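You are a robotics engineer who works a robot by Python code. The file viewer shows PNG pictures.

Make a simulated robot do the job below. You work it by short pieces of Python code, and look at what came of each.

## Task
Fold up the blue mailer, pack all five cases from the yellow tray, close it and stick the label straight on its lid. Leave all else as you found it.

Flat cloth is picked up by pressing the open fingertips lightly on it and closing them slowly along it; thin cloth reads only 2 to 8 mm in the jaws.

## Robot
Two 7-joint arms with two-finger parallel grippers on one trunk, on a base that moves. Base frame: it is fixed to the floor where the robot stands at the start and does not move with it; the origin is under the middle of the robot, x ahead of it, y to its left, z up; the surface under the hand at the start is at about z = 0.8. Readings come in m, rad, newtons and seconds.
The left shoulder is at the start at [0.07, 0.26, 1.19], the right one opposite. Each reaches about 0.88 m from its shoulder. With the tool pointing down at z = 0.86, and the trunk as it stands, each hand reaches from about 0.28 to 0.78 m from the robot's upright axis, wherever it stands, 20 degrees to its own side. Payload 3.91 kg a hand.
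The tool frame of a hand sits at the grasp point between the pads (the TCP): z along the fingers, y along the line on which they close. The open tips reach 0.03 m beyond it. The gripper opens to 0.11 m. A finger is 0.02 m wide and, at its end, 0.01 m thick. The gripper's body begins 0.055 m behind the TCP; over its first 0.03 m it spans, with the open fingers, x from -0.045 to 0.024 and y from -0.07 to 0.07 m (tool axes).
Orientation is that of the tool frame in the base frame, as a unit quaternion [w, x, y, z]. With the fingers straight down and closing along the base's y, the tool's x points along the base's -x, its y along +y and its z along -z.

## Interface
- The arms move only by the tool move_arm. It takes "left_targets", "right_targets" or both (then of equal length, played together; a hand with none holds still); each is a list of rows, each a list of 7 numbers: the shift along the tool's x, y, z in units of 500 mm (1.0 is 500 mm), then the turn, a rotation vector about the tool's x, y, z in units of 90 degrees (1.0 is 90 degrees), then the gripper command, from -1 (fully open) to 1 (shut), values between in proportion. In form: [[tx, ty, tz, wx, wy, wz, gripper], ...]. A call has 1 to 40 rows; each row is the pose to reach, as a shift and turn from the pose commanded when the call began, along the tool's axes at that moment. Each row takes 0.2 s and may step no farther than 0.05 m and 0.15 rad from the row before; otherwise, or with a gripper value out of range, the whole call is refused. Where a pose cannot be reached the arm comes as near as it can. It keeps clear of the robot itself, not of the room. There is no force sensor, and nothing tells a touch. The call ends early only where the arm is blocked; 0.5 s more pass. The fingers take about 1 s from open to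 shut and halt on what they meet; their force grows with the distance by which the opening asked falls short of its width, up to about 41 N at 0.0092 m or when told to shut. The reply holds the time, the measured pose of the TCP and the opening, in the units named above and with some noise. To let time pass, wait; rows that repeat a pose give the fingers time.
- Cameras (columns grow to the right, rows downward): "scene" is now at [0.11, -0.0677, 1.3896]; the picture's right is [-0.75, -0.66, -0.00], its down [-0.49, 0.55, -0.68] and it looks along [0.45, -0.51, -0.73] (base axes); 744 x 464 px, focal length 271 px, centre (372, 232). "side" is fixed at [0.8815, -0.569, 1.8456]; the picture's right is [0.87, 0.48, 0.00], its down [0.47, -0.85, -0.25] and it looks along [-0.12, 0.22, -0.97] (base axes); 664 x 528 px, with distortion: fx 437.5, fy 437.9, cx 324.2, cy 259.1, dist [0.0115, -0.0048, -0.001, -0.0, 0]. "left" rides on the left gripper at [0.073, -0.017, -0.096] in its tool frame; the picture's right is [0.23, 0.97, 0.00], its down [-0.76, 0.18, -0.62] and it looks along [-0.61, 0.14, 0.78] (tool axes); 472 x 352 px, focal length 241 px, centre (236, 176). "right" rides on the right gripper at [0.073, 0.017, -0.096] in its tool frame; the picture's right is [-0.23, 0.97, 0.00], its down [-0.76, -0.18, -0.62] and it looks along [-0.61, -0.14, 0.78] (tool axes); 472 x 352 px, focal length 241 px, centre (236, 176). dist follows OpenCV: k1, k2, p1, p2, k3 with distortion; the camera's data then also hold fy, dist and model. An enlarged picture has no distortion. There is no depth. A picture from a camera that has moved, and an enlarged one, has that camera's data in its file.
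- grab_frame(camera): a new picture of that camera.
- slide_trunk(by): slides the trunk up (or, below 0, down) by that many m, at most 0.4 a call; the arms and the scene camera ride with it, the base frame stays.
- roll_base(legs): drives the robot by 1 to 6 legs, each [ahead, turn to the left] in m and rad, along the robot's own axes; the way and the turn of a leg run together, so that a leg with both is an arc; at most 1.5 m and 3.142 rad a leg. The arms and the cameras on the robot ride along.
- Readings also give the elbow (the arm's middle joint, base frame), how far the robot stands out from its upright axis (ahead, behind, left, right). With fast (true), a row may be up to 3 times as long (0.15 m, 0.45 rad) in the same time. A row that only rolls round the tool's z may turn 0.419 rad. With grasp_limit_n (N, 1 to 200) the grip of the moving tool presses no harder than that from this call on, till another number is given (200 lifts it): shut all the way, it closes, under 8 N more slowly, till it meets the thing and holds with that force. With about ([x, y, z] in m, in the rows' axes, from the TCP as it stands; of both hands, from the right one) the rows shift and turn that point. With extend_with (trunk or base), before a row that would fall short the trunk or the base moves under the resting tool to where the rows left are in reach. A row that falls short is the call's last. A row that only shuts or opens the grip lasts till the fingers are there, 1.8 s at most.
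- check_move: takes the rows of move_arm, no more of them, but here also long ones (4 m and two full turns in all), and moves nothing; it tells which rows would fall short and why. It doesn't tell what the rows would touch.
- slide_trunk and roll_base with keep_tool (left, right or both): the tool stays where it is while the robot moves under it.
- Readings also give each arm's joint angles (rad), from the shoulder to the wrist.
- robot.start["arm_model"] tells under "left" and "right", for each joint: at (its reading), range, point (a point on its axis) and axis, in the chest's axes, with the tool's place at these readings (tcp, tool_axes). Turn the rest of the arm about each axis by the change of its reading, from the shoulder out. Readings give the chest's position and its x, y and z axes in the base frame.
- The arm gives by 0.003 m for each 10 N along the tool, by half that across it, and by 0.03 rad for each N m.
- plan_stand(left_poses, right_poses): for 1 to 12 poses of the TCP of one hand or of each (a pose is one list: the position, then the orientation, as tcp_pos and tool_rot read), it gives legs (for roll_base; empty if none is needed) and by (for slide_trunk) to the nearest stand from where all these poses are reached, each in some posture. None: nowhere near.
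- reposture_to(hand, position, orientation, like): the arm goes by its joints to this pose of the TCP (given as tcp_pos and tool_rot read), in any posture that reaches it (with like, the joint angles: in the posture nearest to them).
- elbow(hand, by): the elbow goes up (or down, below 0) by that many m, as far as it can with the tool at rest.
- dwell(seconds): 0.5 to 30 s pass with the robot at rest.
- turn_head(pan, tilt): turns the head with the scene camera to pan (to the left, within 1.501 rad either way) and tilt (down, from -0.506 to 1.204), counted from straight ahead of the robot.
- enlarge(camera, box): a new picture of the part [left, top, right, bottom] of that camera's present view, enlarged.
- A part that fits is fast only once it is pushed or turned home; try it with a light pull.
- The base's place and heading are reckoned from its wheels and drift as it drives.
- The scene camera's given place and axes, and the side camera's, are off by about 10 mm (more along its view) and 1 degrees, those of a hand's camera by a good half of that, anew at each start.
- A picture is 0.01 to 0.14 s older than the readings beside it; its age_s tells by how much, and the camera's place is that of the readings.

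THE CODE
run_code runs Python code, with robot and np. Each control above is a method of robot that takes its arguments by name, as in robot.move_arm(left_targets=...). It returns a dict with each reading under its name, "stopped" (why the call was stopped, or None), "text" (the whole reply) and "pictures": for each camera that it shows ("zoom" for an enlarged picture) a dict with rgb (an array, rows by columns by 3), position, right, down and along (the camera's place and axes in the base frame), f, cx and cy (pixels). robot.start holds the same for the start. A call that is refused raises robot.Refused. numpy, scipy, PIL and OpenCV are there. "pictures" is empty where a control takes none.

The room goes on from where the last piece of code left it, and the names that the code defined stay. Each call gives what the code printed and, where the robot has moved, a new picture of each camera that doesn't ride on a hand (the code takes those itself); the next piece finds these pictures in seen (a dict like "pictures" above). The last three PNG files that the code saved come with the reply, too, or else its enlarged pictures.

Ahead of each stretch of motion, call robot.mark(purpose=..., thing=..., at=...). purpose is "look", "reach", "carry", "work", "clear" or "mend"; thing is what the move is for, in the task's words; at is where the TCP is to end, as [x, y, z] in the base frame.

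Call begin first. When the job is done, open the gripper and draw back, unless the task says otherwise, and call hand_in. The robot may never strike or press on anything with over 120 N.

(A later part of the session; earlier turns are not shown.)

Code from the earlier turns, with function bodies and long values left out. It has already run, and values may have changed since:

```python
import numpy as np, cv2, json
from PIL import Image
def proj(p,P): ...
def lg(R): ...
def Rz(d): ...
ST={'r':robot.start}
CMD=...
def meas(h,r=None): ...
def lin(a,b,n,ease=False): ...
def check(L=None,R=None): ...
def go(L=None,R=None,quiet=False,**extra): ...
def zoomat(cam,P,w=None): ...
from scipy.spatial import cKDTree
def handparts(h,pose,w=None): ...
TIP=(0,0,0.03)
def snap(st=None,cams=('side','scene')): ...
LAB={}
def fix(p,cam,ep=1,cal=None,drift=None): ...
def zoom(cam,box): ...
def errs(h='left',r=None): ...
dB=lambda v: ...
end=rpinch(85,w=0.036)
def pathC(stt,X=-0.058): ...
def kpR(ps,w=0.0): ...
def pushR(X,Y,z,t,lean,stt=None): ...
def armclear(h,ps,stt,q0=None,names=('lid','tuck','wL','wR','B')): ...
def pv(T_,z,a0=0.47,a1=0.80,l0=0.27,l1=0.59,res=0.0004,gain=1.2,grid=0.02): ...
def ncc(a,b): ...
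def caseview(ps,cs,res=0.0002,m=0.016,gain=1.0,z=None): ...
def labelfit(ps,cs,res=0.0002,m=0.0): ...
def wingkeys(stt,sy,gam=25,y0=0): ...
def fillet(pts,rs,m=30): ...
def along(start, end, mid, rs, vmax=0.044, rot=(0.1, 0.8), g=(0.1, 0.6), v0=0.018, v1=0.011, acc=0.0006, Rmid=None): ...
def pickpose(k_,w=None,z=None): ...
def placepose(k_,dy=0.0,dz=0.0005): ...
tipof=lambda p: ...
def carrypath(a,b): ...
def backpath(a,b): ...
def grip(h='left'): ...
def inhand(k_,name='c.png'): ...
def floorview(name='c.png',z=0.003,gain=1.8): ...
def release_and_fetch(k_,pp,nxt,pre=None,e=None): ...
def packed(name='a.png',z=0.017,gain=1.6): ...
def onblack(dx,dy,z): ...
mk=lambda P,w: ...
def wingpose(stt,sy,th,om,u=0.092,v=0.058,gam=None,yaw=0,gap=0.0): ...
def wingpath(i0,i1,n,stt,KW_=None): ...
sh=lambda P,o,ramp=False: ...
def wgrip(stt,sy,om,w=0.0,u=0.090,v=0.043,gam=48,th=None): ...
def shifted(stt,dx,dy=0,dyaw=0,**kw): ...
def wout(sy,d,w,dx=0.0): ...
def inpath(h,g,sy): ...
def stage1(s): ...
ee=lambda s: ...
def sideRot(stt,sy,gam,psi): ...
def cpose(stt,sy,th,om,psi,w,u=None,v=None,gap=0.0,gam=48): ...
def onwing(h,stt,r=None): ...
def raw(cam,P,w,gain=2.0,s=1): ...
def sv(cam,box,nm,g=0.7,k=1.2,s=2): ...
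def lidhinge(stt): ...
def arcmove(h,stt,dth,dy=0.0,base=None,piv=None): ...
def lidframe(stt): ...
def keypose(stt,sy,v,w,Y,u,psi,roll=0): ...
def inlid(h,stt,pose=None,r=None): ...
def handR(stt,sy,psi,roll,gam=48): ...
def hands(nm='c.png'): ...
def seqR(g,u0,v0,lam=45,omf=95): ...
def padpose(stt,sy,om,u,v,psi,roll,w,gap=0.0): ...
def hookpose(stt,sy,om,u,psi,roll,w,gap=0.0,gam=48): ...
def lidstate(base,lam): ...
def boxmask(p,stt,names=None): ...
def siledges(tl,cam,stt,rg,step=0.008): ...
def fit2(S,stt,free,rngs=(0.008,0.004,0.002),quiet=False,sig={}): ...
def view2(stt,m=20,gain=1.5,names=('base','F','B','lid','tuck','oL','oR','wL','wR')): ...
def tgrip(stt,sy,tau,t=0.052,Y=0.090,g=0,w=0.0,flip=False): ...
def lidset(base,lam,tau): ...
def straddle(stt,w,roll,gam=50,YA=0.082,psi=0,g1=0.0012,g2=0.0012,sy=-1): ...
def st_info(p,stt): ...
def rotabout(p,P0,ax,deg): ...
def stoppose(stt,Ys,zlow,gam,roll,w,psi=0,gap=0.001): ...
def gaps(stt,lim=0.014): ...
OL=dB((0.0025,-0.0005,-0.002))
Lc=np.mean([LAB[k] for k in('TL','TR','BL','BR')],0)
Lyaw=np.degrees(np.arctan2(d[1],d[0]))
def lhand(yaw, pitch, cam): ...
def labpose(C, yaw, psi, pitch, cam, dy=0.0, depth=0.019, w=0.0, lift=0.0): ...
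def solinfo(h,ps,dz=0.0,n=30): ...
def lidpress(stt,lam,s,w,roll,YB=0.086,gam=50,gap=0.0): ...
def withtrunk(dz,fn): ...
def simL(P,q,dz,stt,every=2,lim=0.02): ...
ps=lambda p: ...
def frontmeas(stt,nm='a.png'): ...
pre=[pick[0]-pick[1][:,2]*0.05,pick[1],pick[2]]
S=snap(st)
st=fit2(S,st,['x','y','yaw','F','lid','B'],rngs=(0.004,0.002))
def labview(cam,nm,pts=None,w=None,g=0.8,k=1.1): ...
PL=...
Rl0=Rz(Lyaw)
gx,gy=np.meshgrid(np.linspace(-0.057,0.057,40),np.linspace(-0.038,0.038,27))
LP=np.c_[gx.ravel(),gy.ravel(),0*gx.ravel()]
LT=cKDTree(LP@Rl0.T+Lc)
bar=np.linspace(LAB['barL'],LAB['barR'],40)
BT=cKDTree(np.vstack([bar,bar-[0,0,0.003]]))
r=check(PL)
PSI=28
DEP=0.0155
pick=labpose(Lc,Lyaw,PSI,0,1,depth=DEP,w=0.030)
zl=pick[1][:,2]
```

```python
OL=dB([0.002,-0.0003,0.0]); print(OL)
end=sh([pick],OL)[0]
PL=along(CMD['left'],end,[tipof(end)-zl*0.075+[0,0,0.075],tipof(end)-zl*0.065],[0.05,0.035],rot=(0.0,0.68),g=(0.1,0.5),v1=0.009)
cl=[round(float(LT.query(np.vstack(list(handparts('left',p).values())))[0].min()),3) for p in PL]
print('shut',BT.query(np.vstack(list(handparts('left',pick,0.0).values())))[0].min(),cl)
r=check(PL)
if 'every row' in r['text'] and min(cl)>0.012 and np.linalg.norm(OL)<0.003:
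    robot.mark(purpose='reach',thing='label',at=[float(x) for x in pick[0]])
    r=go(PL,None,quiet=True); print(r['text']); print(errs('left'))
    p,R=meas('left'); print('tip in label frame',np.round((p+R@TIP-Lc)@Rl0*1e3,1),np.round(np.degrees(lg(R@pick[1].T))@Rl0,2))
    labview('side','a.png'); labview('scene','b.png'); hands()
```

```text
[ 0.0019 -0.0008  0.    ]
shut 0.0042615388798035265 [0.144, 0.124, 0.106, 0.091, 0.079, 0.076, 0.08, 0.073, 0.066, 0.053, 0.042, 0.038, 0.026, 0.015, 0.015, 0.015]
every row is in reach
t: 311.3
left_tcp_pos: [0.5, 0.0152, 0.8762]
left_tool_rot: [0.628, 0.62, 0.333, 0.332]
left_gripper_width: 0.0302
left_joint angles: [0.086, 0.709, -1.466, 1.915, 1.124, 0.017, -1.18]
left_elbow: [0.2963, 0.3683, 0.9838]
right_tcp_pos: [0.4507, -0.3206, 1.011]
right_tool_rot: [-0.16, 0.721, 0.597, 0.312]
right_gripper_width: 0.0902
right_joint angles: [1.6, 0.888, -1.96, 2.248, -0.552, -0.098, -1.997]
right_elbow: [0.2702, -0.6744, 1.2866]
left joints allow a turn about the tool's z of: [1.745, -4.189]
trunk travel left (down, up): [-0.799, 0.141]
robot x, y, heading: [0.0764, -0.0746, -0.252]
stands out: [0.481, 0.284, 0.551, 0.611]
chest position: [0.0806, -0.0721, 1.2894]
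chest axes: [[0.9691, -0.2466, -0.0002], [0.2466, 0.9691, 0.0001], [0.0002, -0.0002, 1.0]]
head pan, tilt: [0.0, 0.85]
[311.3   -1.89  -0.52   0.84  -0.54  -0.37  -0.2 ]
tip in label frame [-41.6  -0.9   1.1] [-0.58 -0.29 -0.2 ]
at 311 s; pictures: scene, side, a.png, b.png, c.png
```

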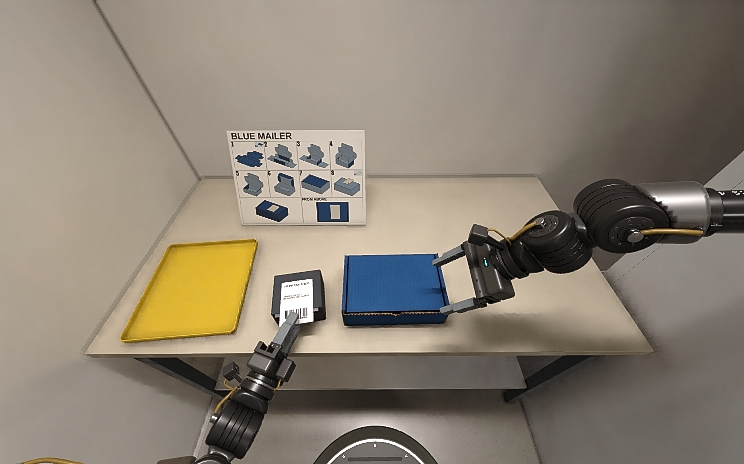

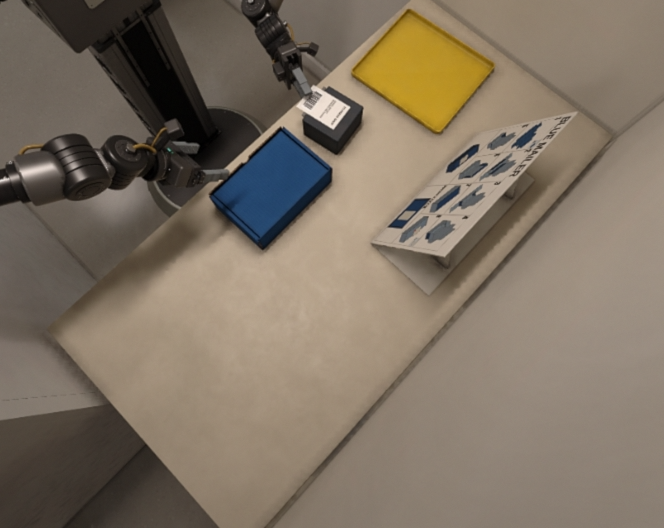

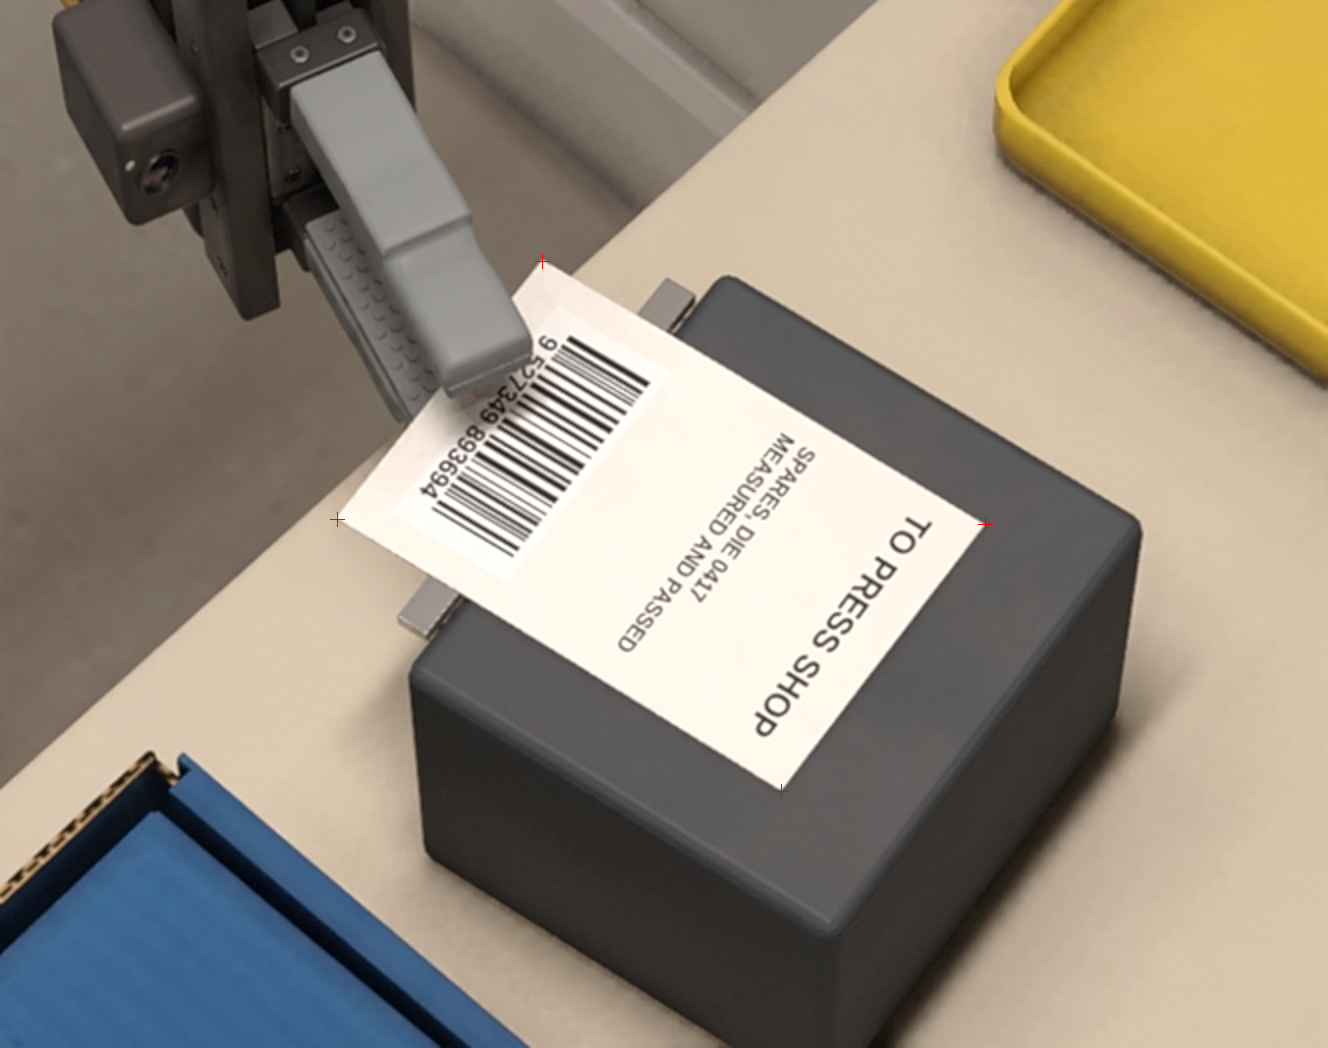

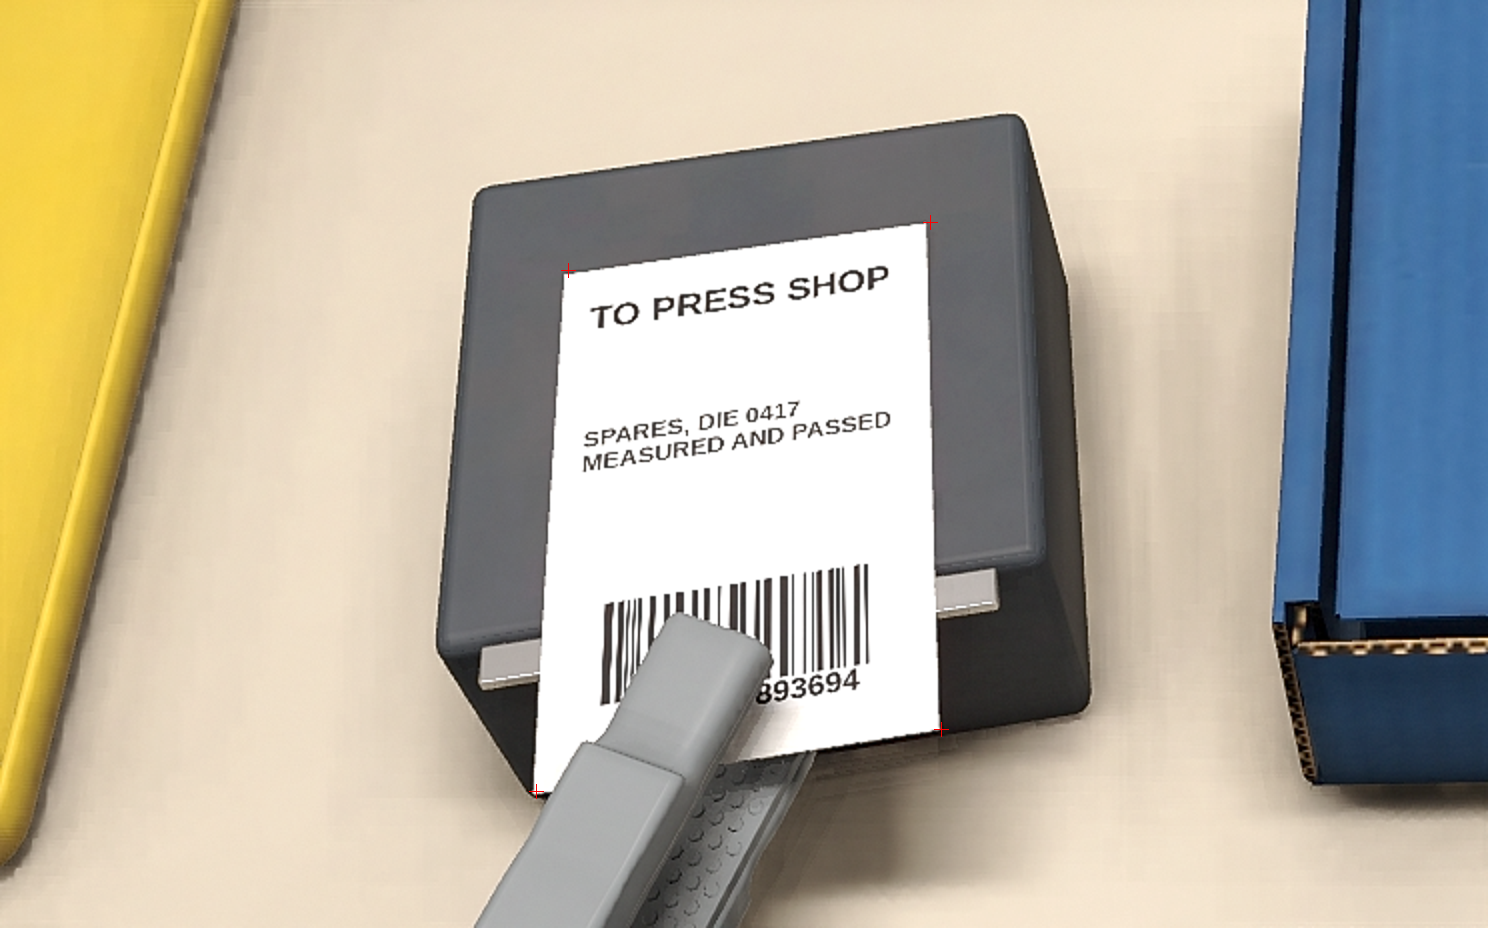

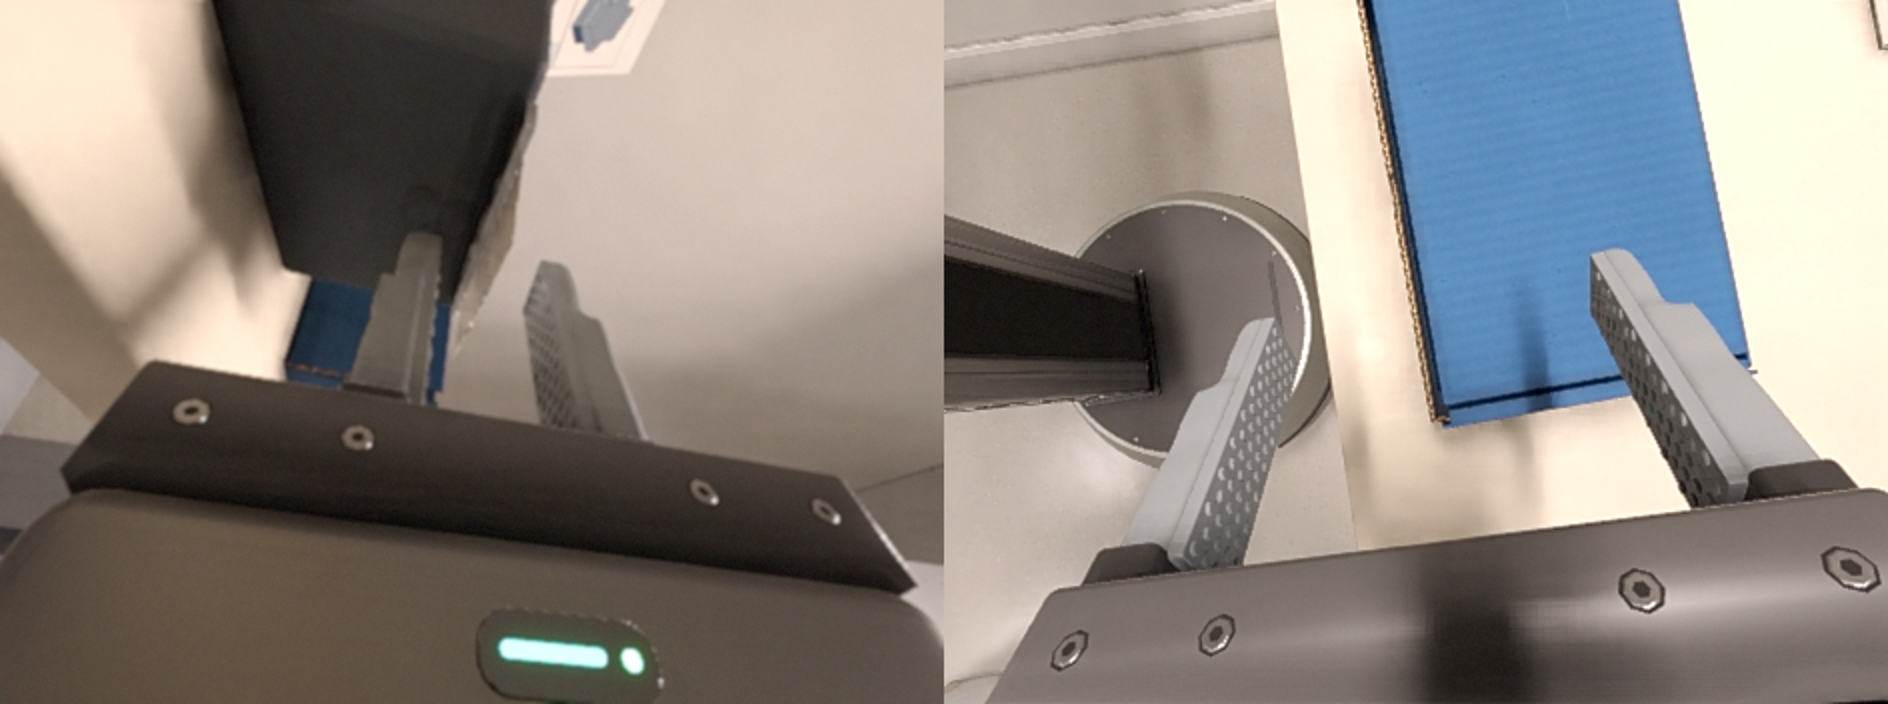

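```python
z=zoom('left',[190,40,310,200]); f=fix(z,'left'); a=np.clip((z['rgb']/255.0)**0.7*255*1.2,0,255).astype(np.uint8)
s=3; a=np.array(Image.fromarray(a).resize((a.shape[1]*s,a.shape[0]*s),Image.BICUBIC))
def mk(a,f,P,col,s,sz=12):
    for u,v in proj(f,np.array(P)): cv2.drawMarker(a,(int(round(s*u+(s-1)/2)),int(round(s*v+(s-1)/2))),col,0,sz,1)
for dz,col in((0,(255,0,0)),(0.003,(0,255,0)),(-0.003,(0,0,255))):
    mk(a,f,[Lc+Rl0@np.array([-0.057,y,dz]) for y in (0.038,0.0,-0.038)],col,s)
p,R=meas('left'); w=ST['r']['left_gripper_width']
mk(a,f,[p+R@np.array([x,y,0.03]) for x in(-0.01,0.01) for y in(-w/2,0,w/2)],(255,255,0),s)
Image.fromarray(a).save('a.png'); print(a.shape)
```

```text
(1056, 1416, 3)
at 311 s; pictures: a.png
```

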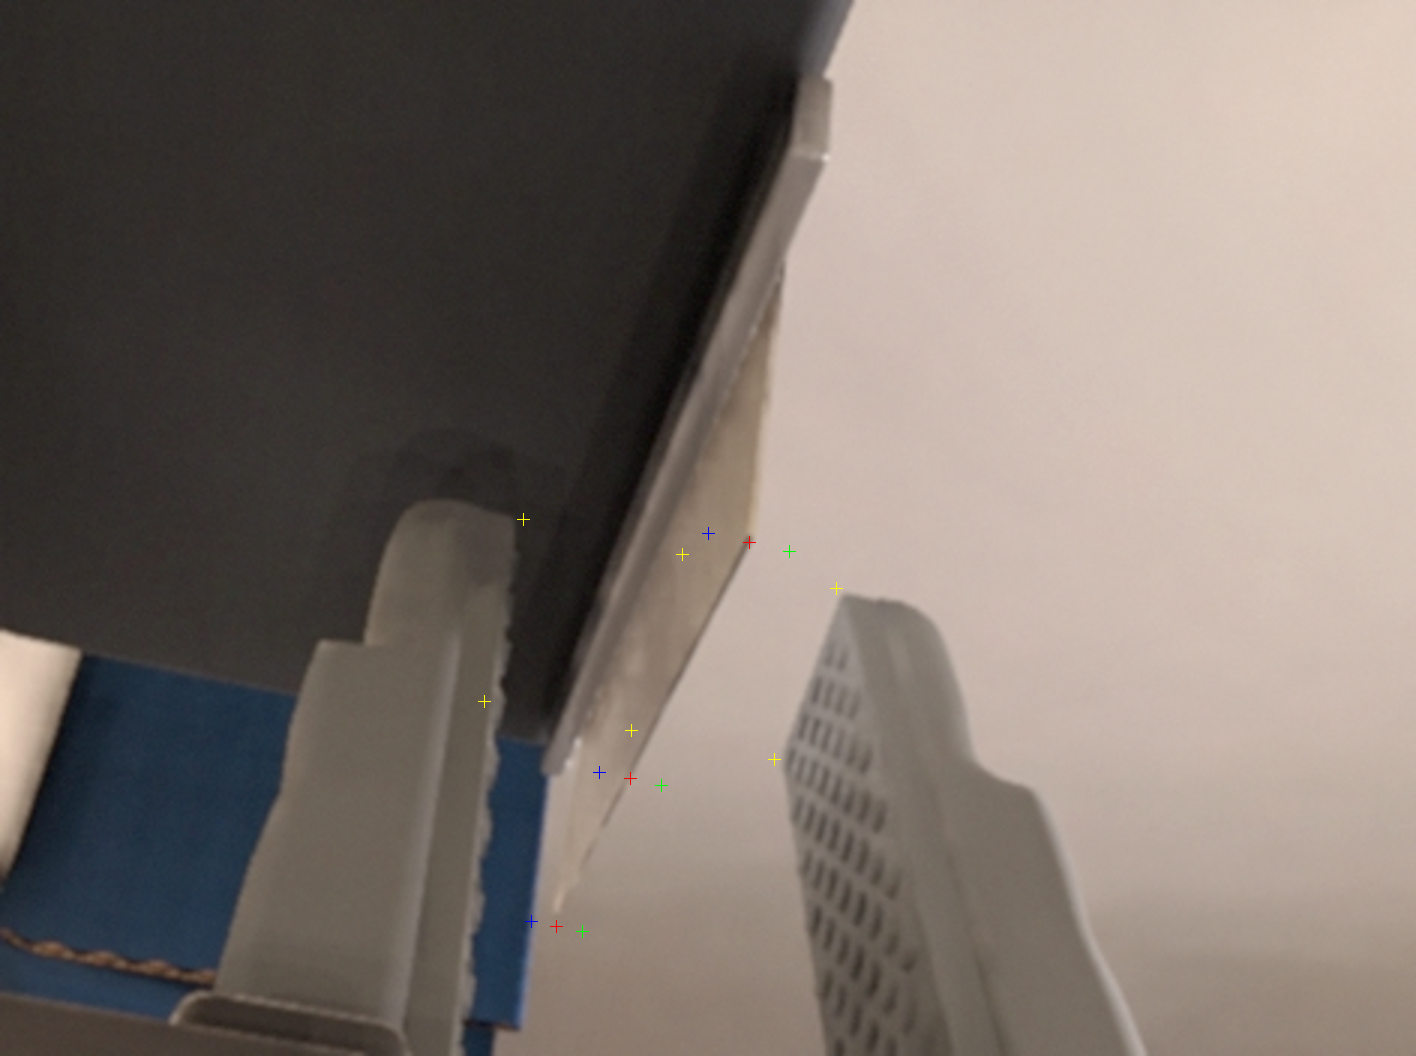

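```python
robot.mark(purpose='reach',thing='label',at=[float(x) for x in pick[0]])
print(grip('left'), errs('left'))
labview('side','a.png'); labview('scene','b.png'); sv('left',[190,40,310,200],'c.png',s=3);
```

```text
0.0001 [312.1   -1.89  -0.52   0.64  -0.23  -0.1   -0.38]
at 312 s; pictures: scene, side, a.png, b.png, c.png
```

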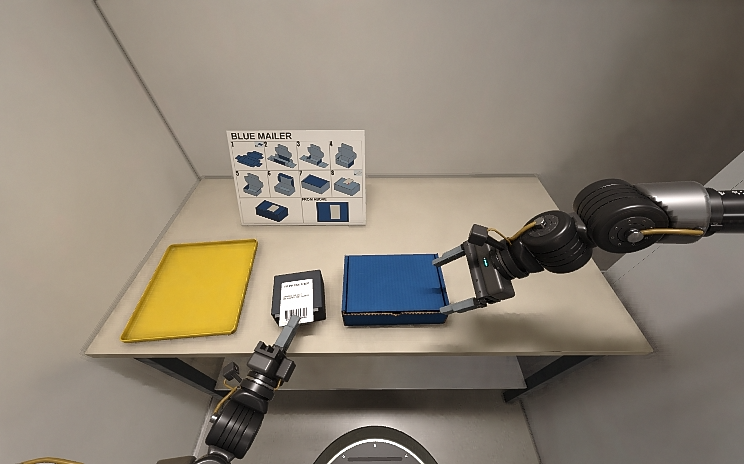

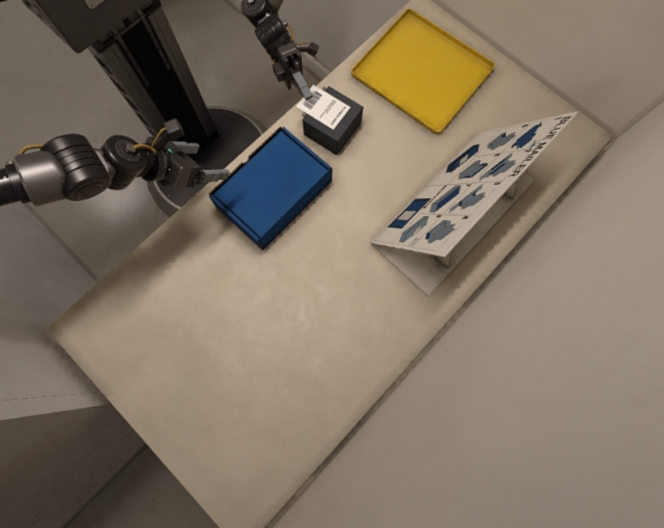

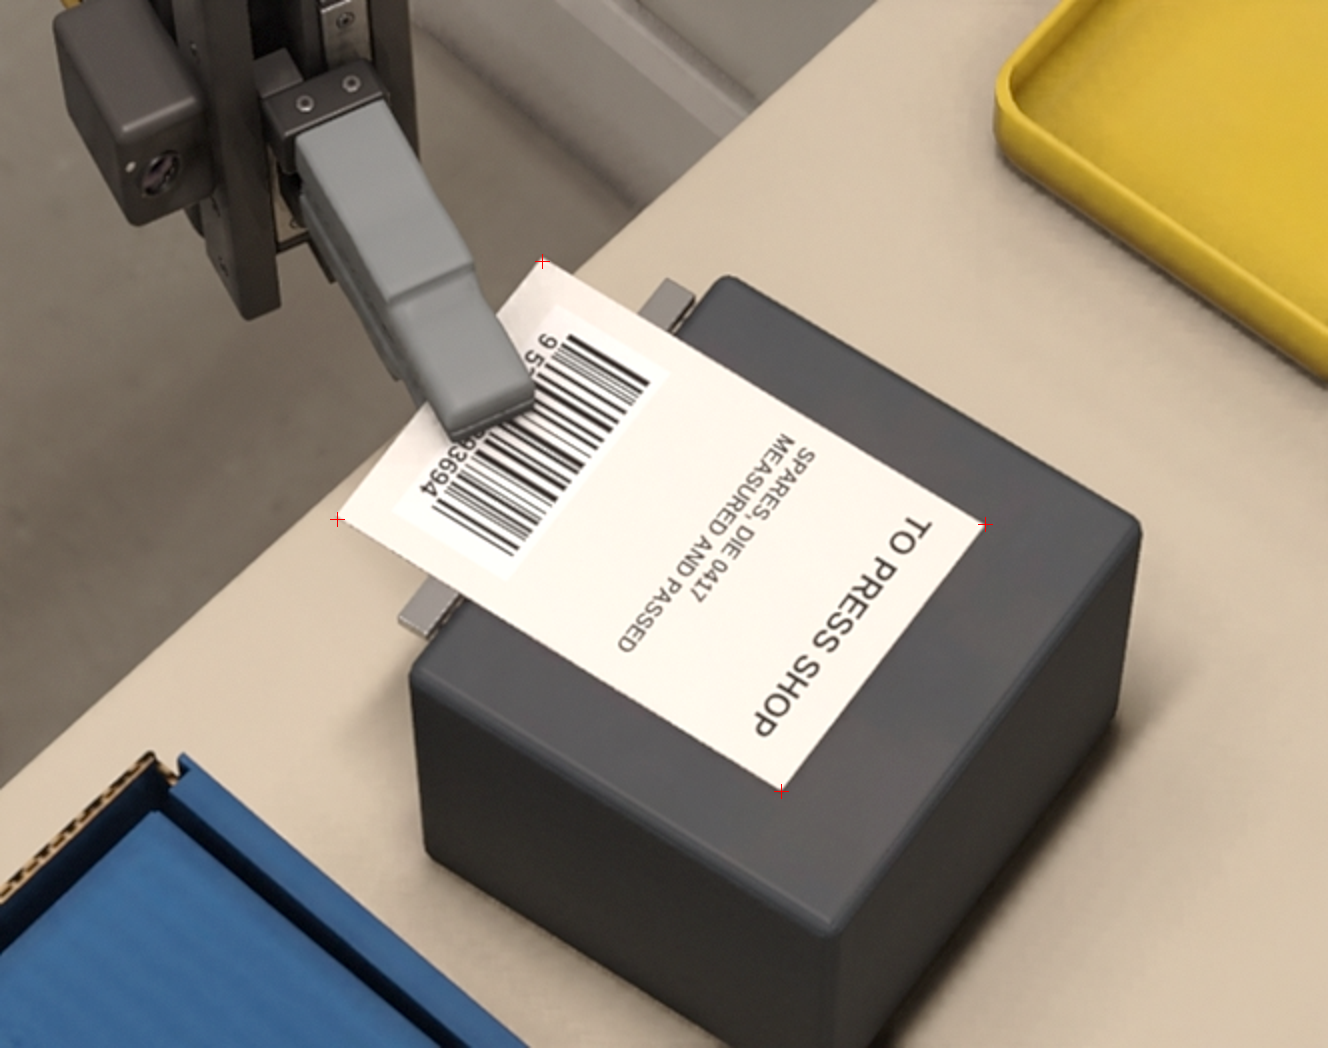

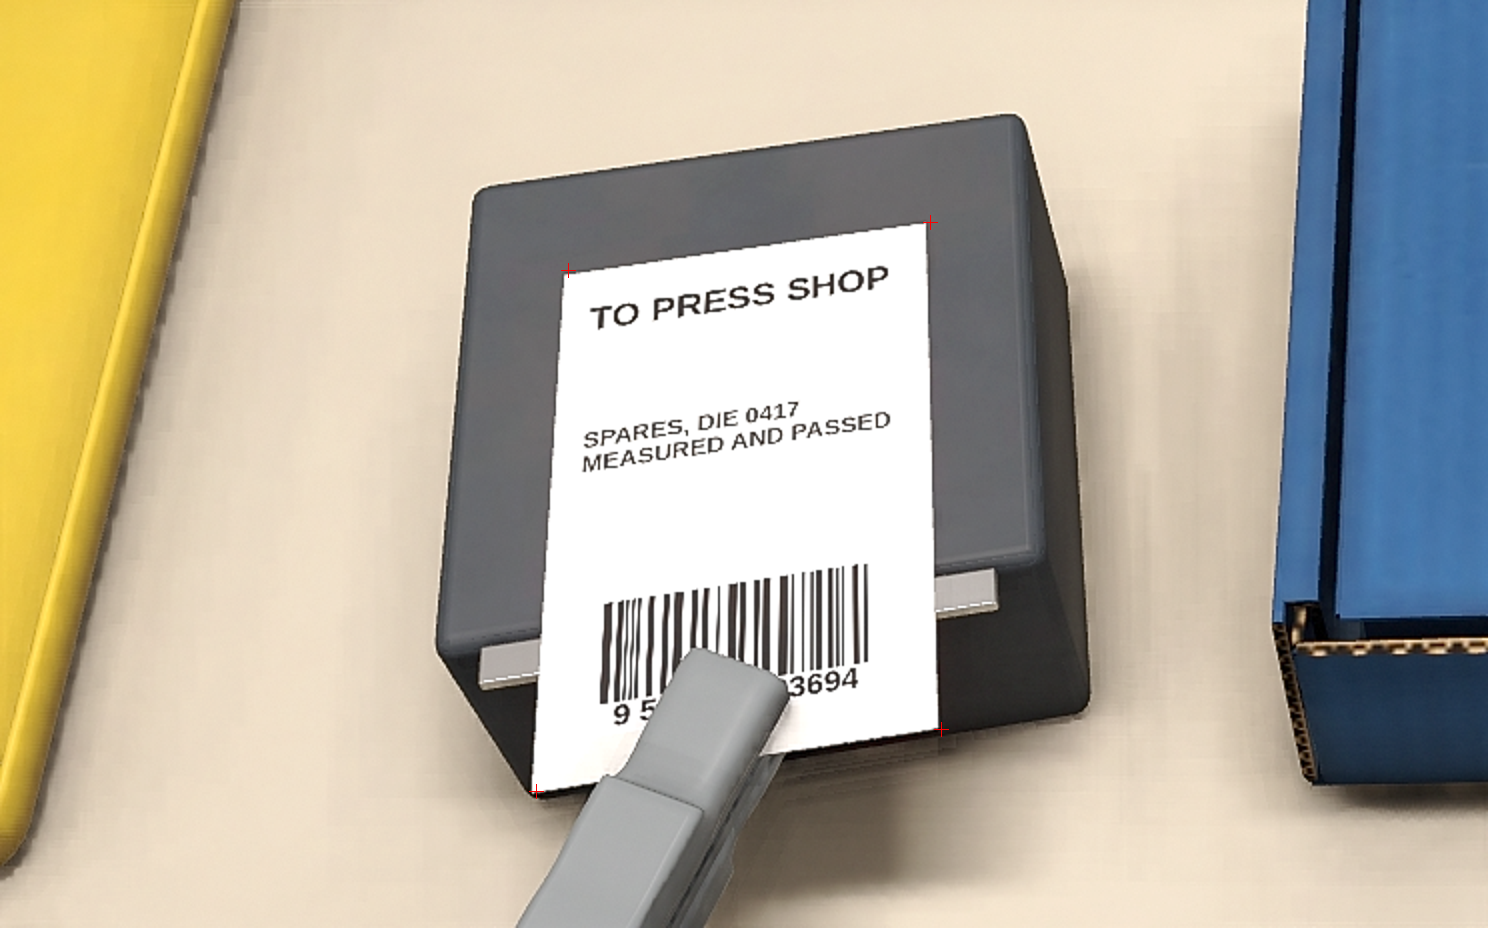

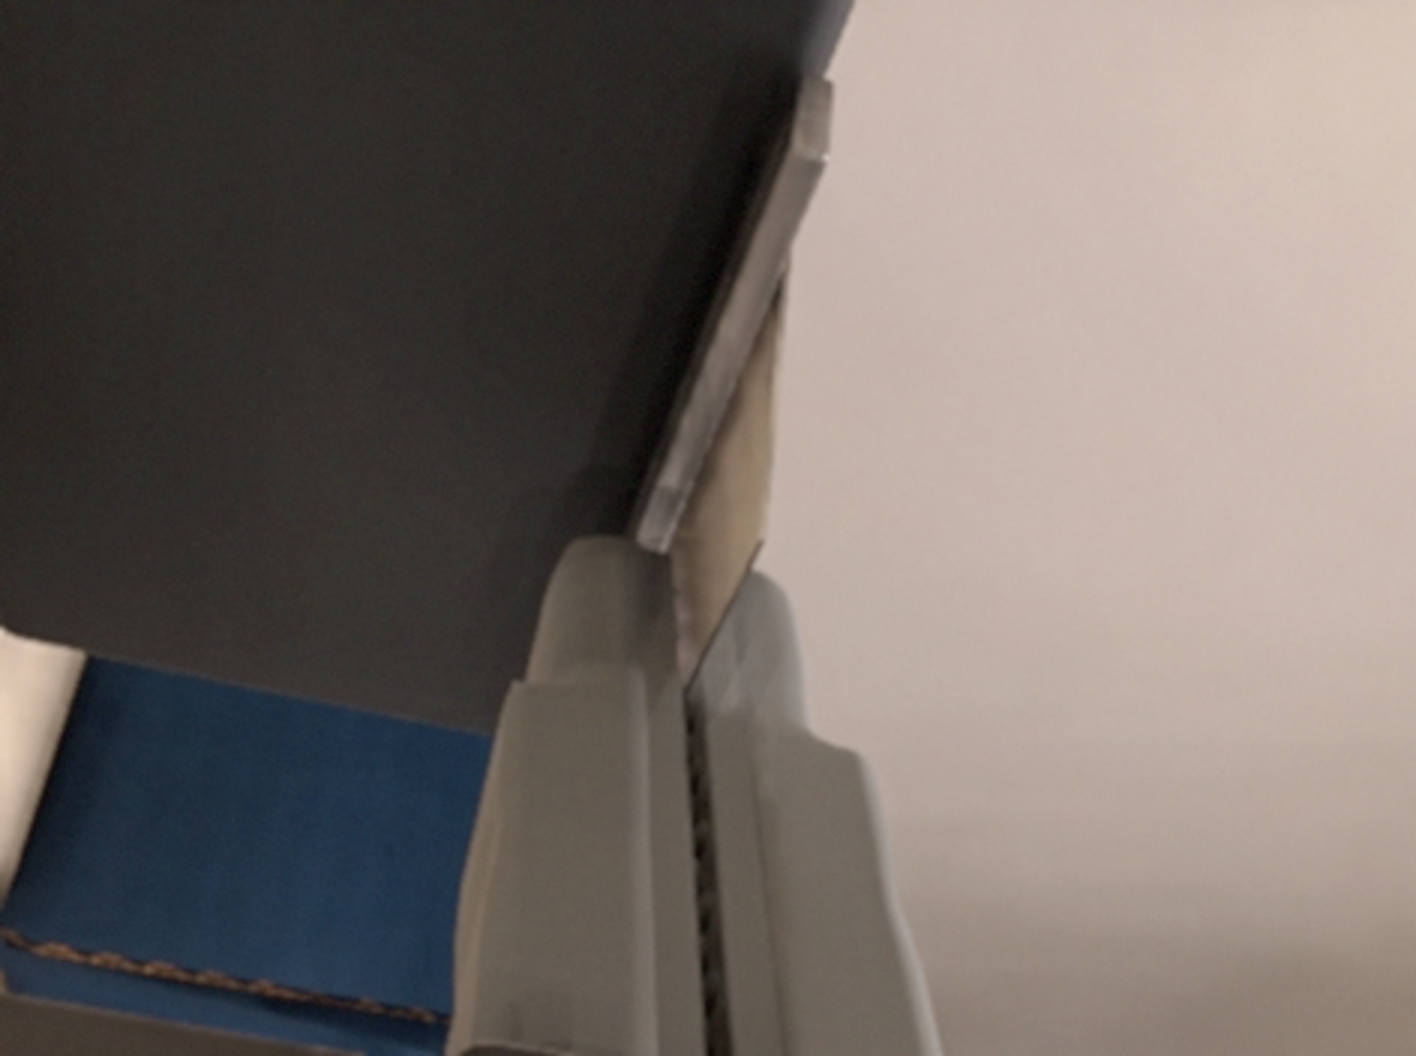

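```python
p_g,R_g=meas('left'); LT0=(R_g.T@(Lc+[0,0,0.0008]-p_g),R_g.T@Rl0)   # label in the tool frame
up=labpose(Lc-Rl0@np.array([0.014,0,0]),Lyaw,PSI,8,1,depth=DEP,w=0.0,lift=0.018); up=sh([up],OL)[0]; up[2]=1.0
print(np.round((tipof(up)-tipof(CMD['left']))@Rl0*1e3,1))
PL=[lin(CMD['left'],up,100)[int(100*s_)-1] for s_ in (0.07,0.2,0.42,0.7,1.0)]
robot.mark(purpose='carry',thing='label',at=[float(x) for x in up[0]])
r=go(PL,None,quiet=True); print(r['stopped'],r['left_gripper_width'],errs('left'))
LC4=np.array([[0.057,0.038,0],[0.057,-0.038,0],[-0.057,-0.038,0],[-0.057,0.038,0]])
def labnow():
    p,R=meas('left'); return (LC4@LT0[1].T+LT0[0])@R.T+p
labview('side','a.png',list(labnow())); labview('scene','b.png',list(labnow())); hands()
```

```text
[-13.    0.   31.7]
None 0.0001 [313.6   -3.55   0.03   1.05  -0.37  -0.21  -0.24]
at 314 s; pictures: scene, side, a.png, b.png, c.png
```

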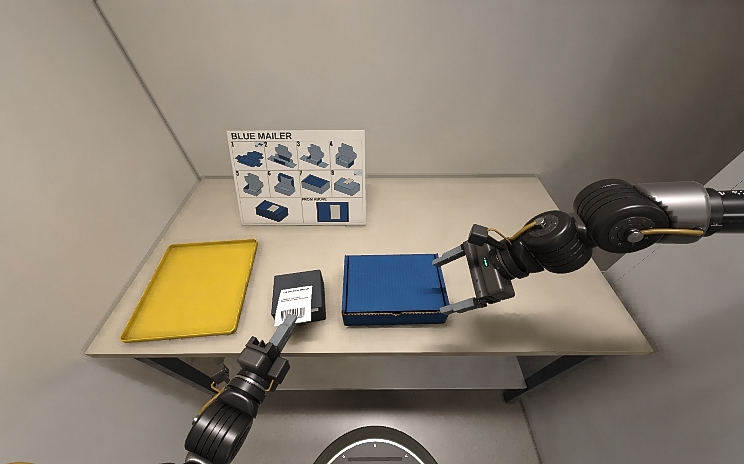

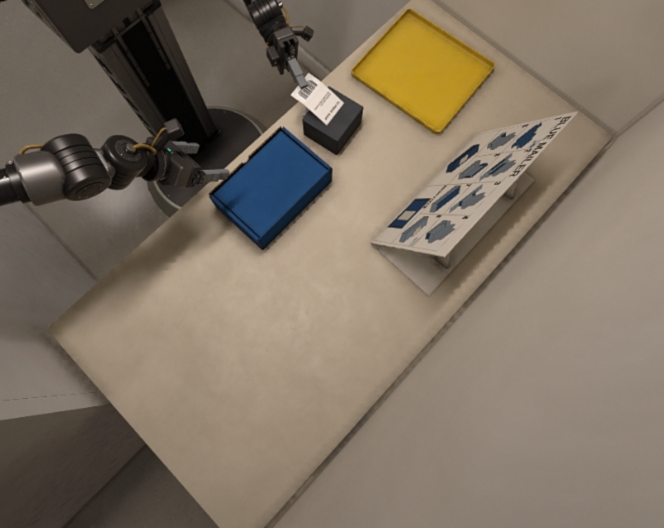

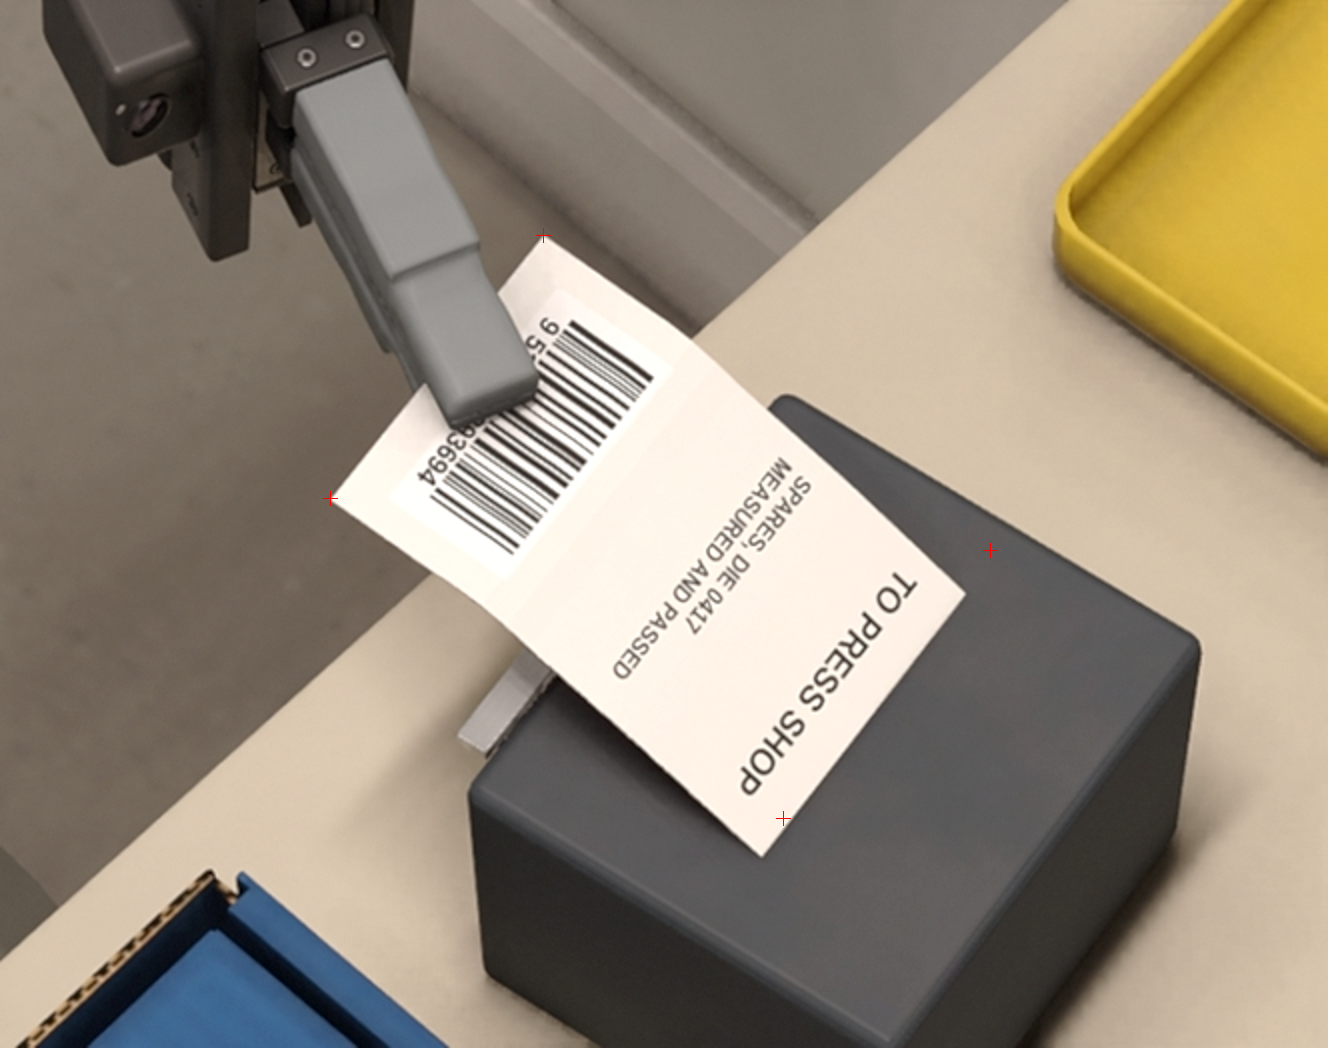

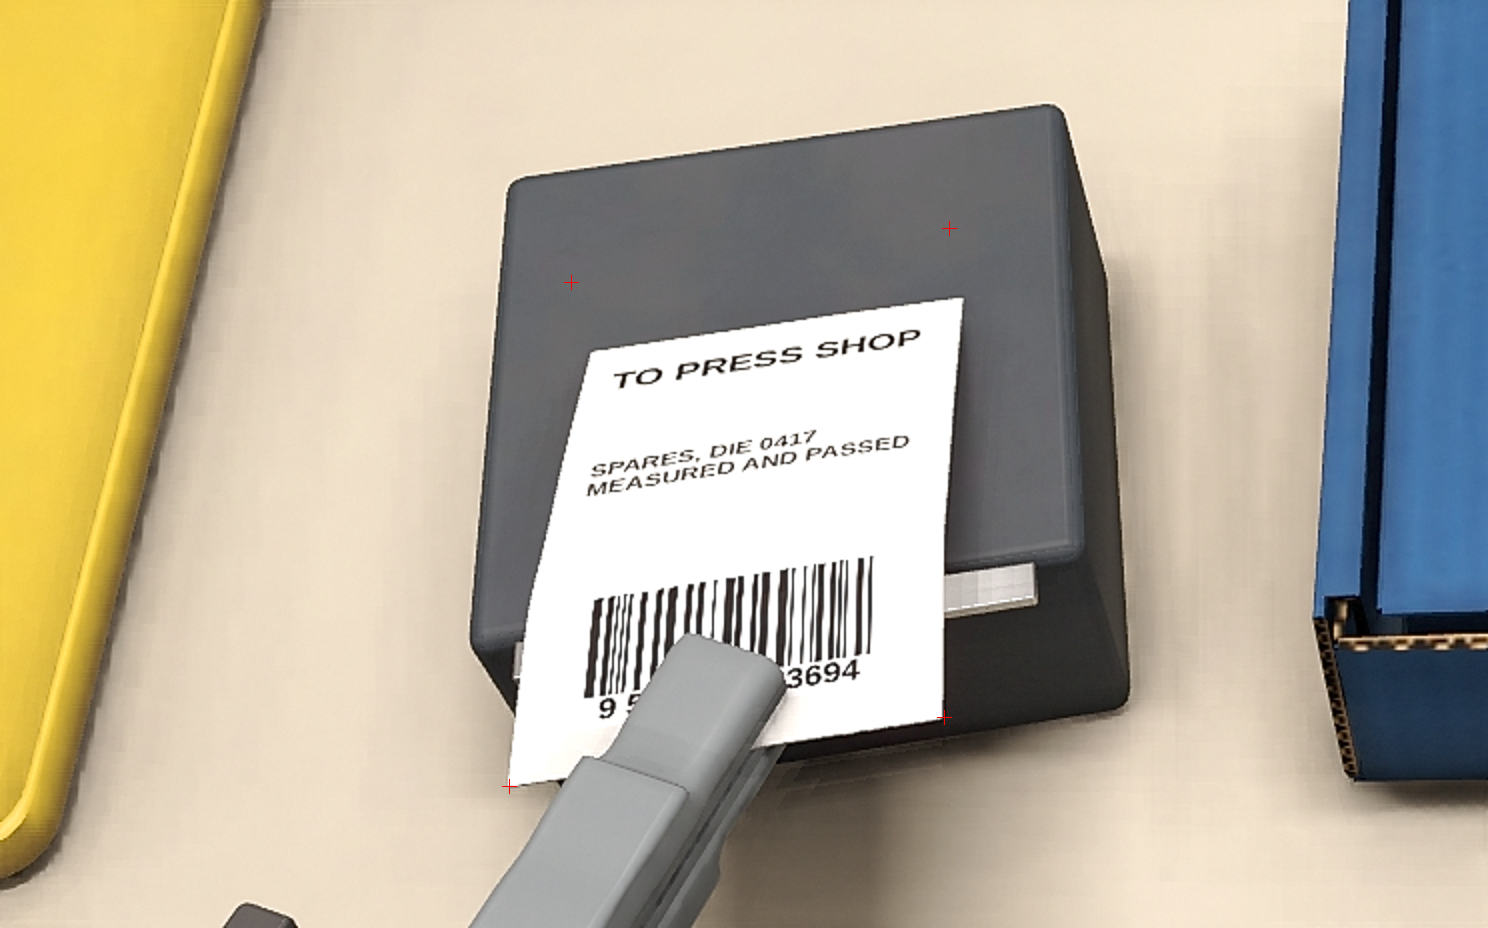

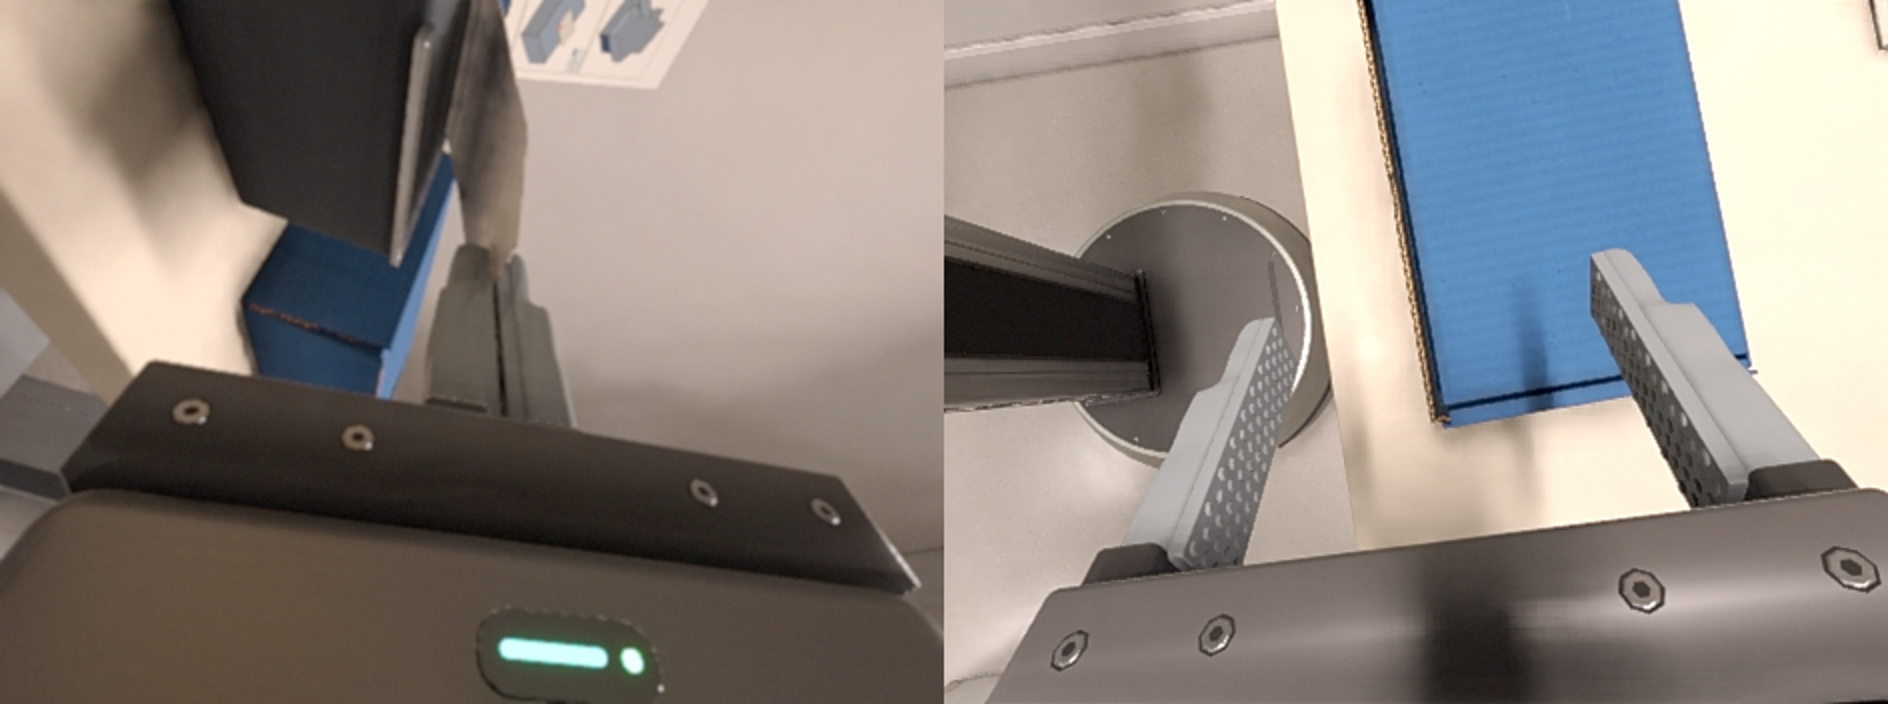

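```python
fa=labview('side','a.png',list(labnow())); fb=labview('scene','b.png',list(labnow()))
def ray(f,uv,s=2):
    u,v=(np.array(uv,float)-(s-1)/2)/s
    d=np.array(f['along'])+(u-f['cx'])/f['f']*np.array(f['right'])+(v-f['cy'])/f.get('fy',f['f'])*np.array(f['down']); return np.array(f['position']),d/np.linalg.norm(d)
def tri2(rays):
    A=sum(np.eye(3)-np.outer(d,d) for o,d in rays); b=sum((np.eye(3)-np.outer(d,d))@o for o,d in rays); P=np.linalg.solve(A,b)
    return P,[float(np.linalg.norm(np.cross(P-o,d))) for o,d in rays]
obs={'TL':((966,594),(590,352)),'TR':((762,857),(964,298)),'BR':((331,499),(944,718)),'BL':((543,235),(508,787)),'HL':((692,337),(532,590))}
p,R=meas('left'); Cn=R@LT0[0]+p; Rn=R@LT0[1]
for k,(ua,ub) in obs.items():
    P,e=tri2([ray(fa,ua),ray(fb,ub)]); print(k,np.round(P,4),np.round(e,4),'in held frame',np.round((P-Cn)@Rn*1e3,1))
sv('left',[170,0,330,150],'c.png',s=3);
```

```text
TL [0.6064 0.0308 0.8751] [0.0004 0.0004] in held frame [ 54.7  38.4 -20.1]
TR [ 0.5989 -0.0451  0.8755] [0.0002 0.0002] in held frame [ 54.6 -37.9 -19.9]
BR [ 0.4918 -0.0346  0.9101] [0. 0.] in held frame [-56.8 -37.9  -0.5]
BL [0.499  0.0411 0.9102] [0.0001 0.0001] in held frame [-57.1  38.1  -0.2]
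HL [0.5372 0.0363 0.908 ] [0.0002 0.0002] in held frame [-18.6  37.    2.9]
at 314 s; pictures: a.png, b.png, c.png
```

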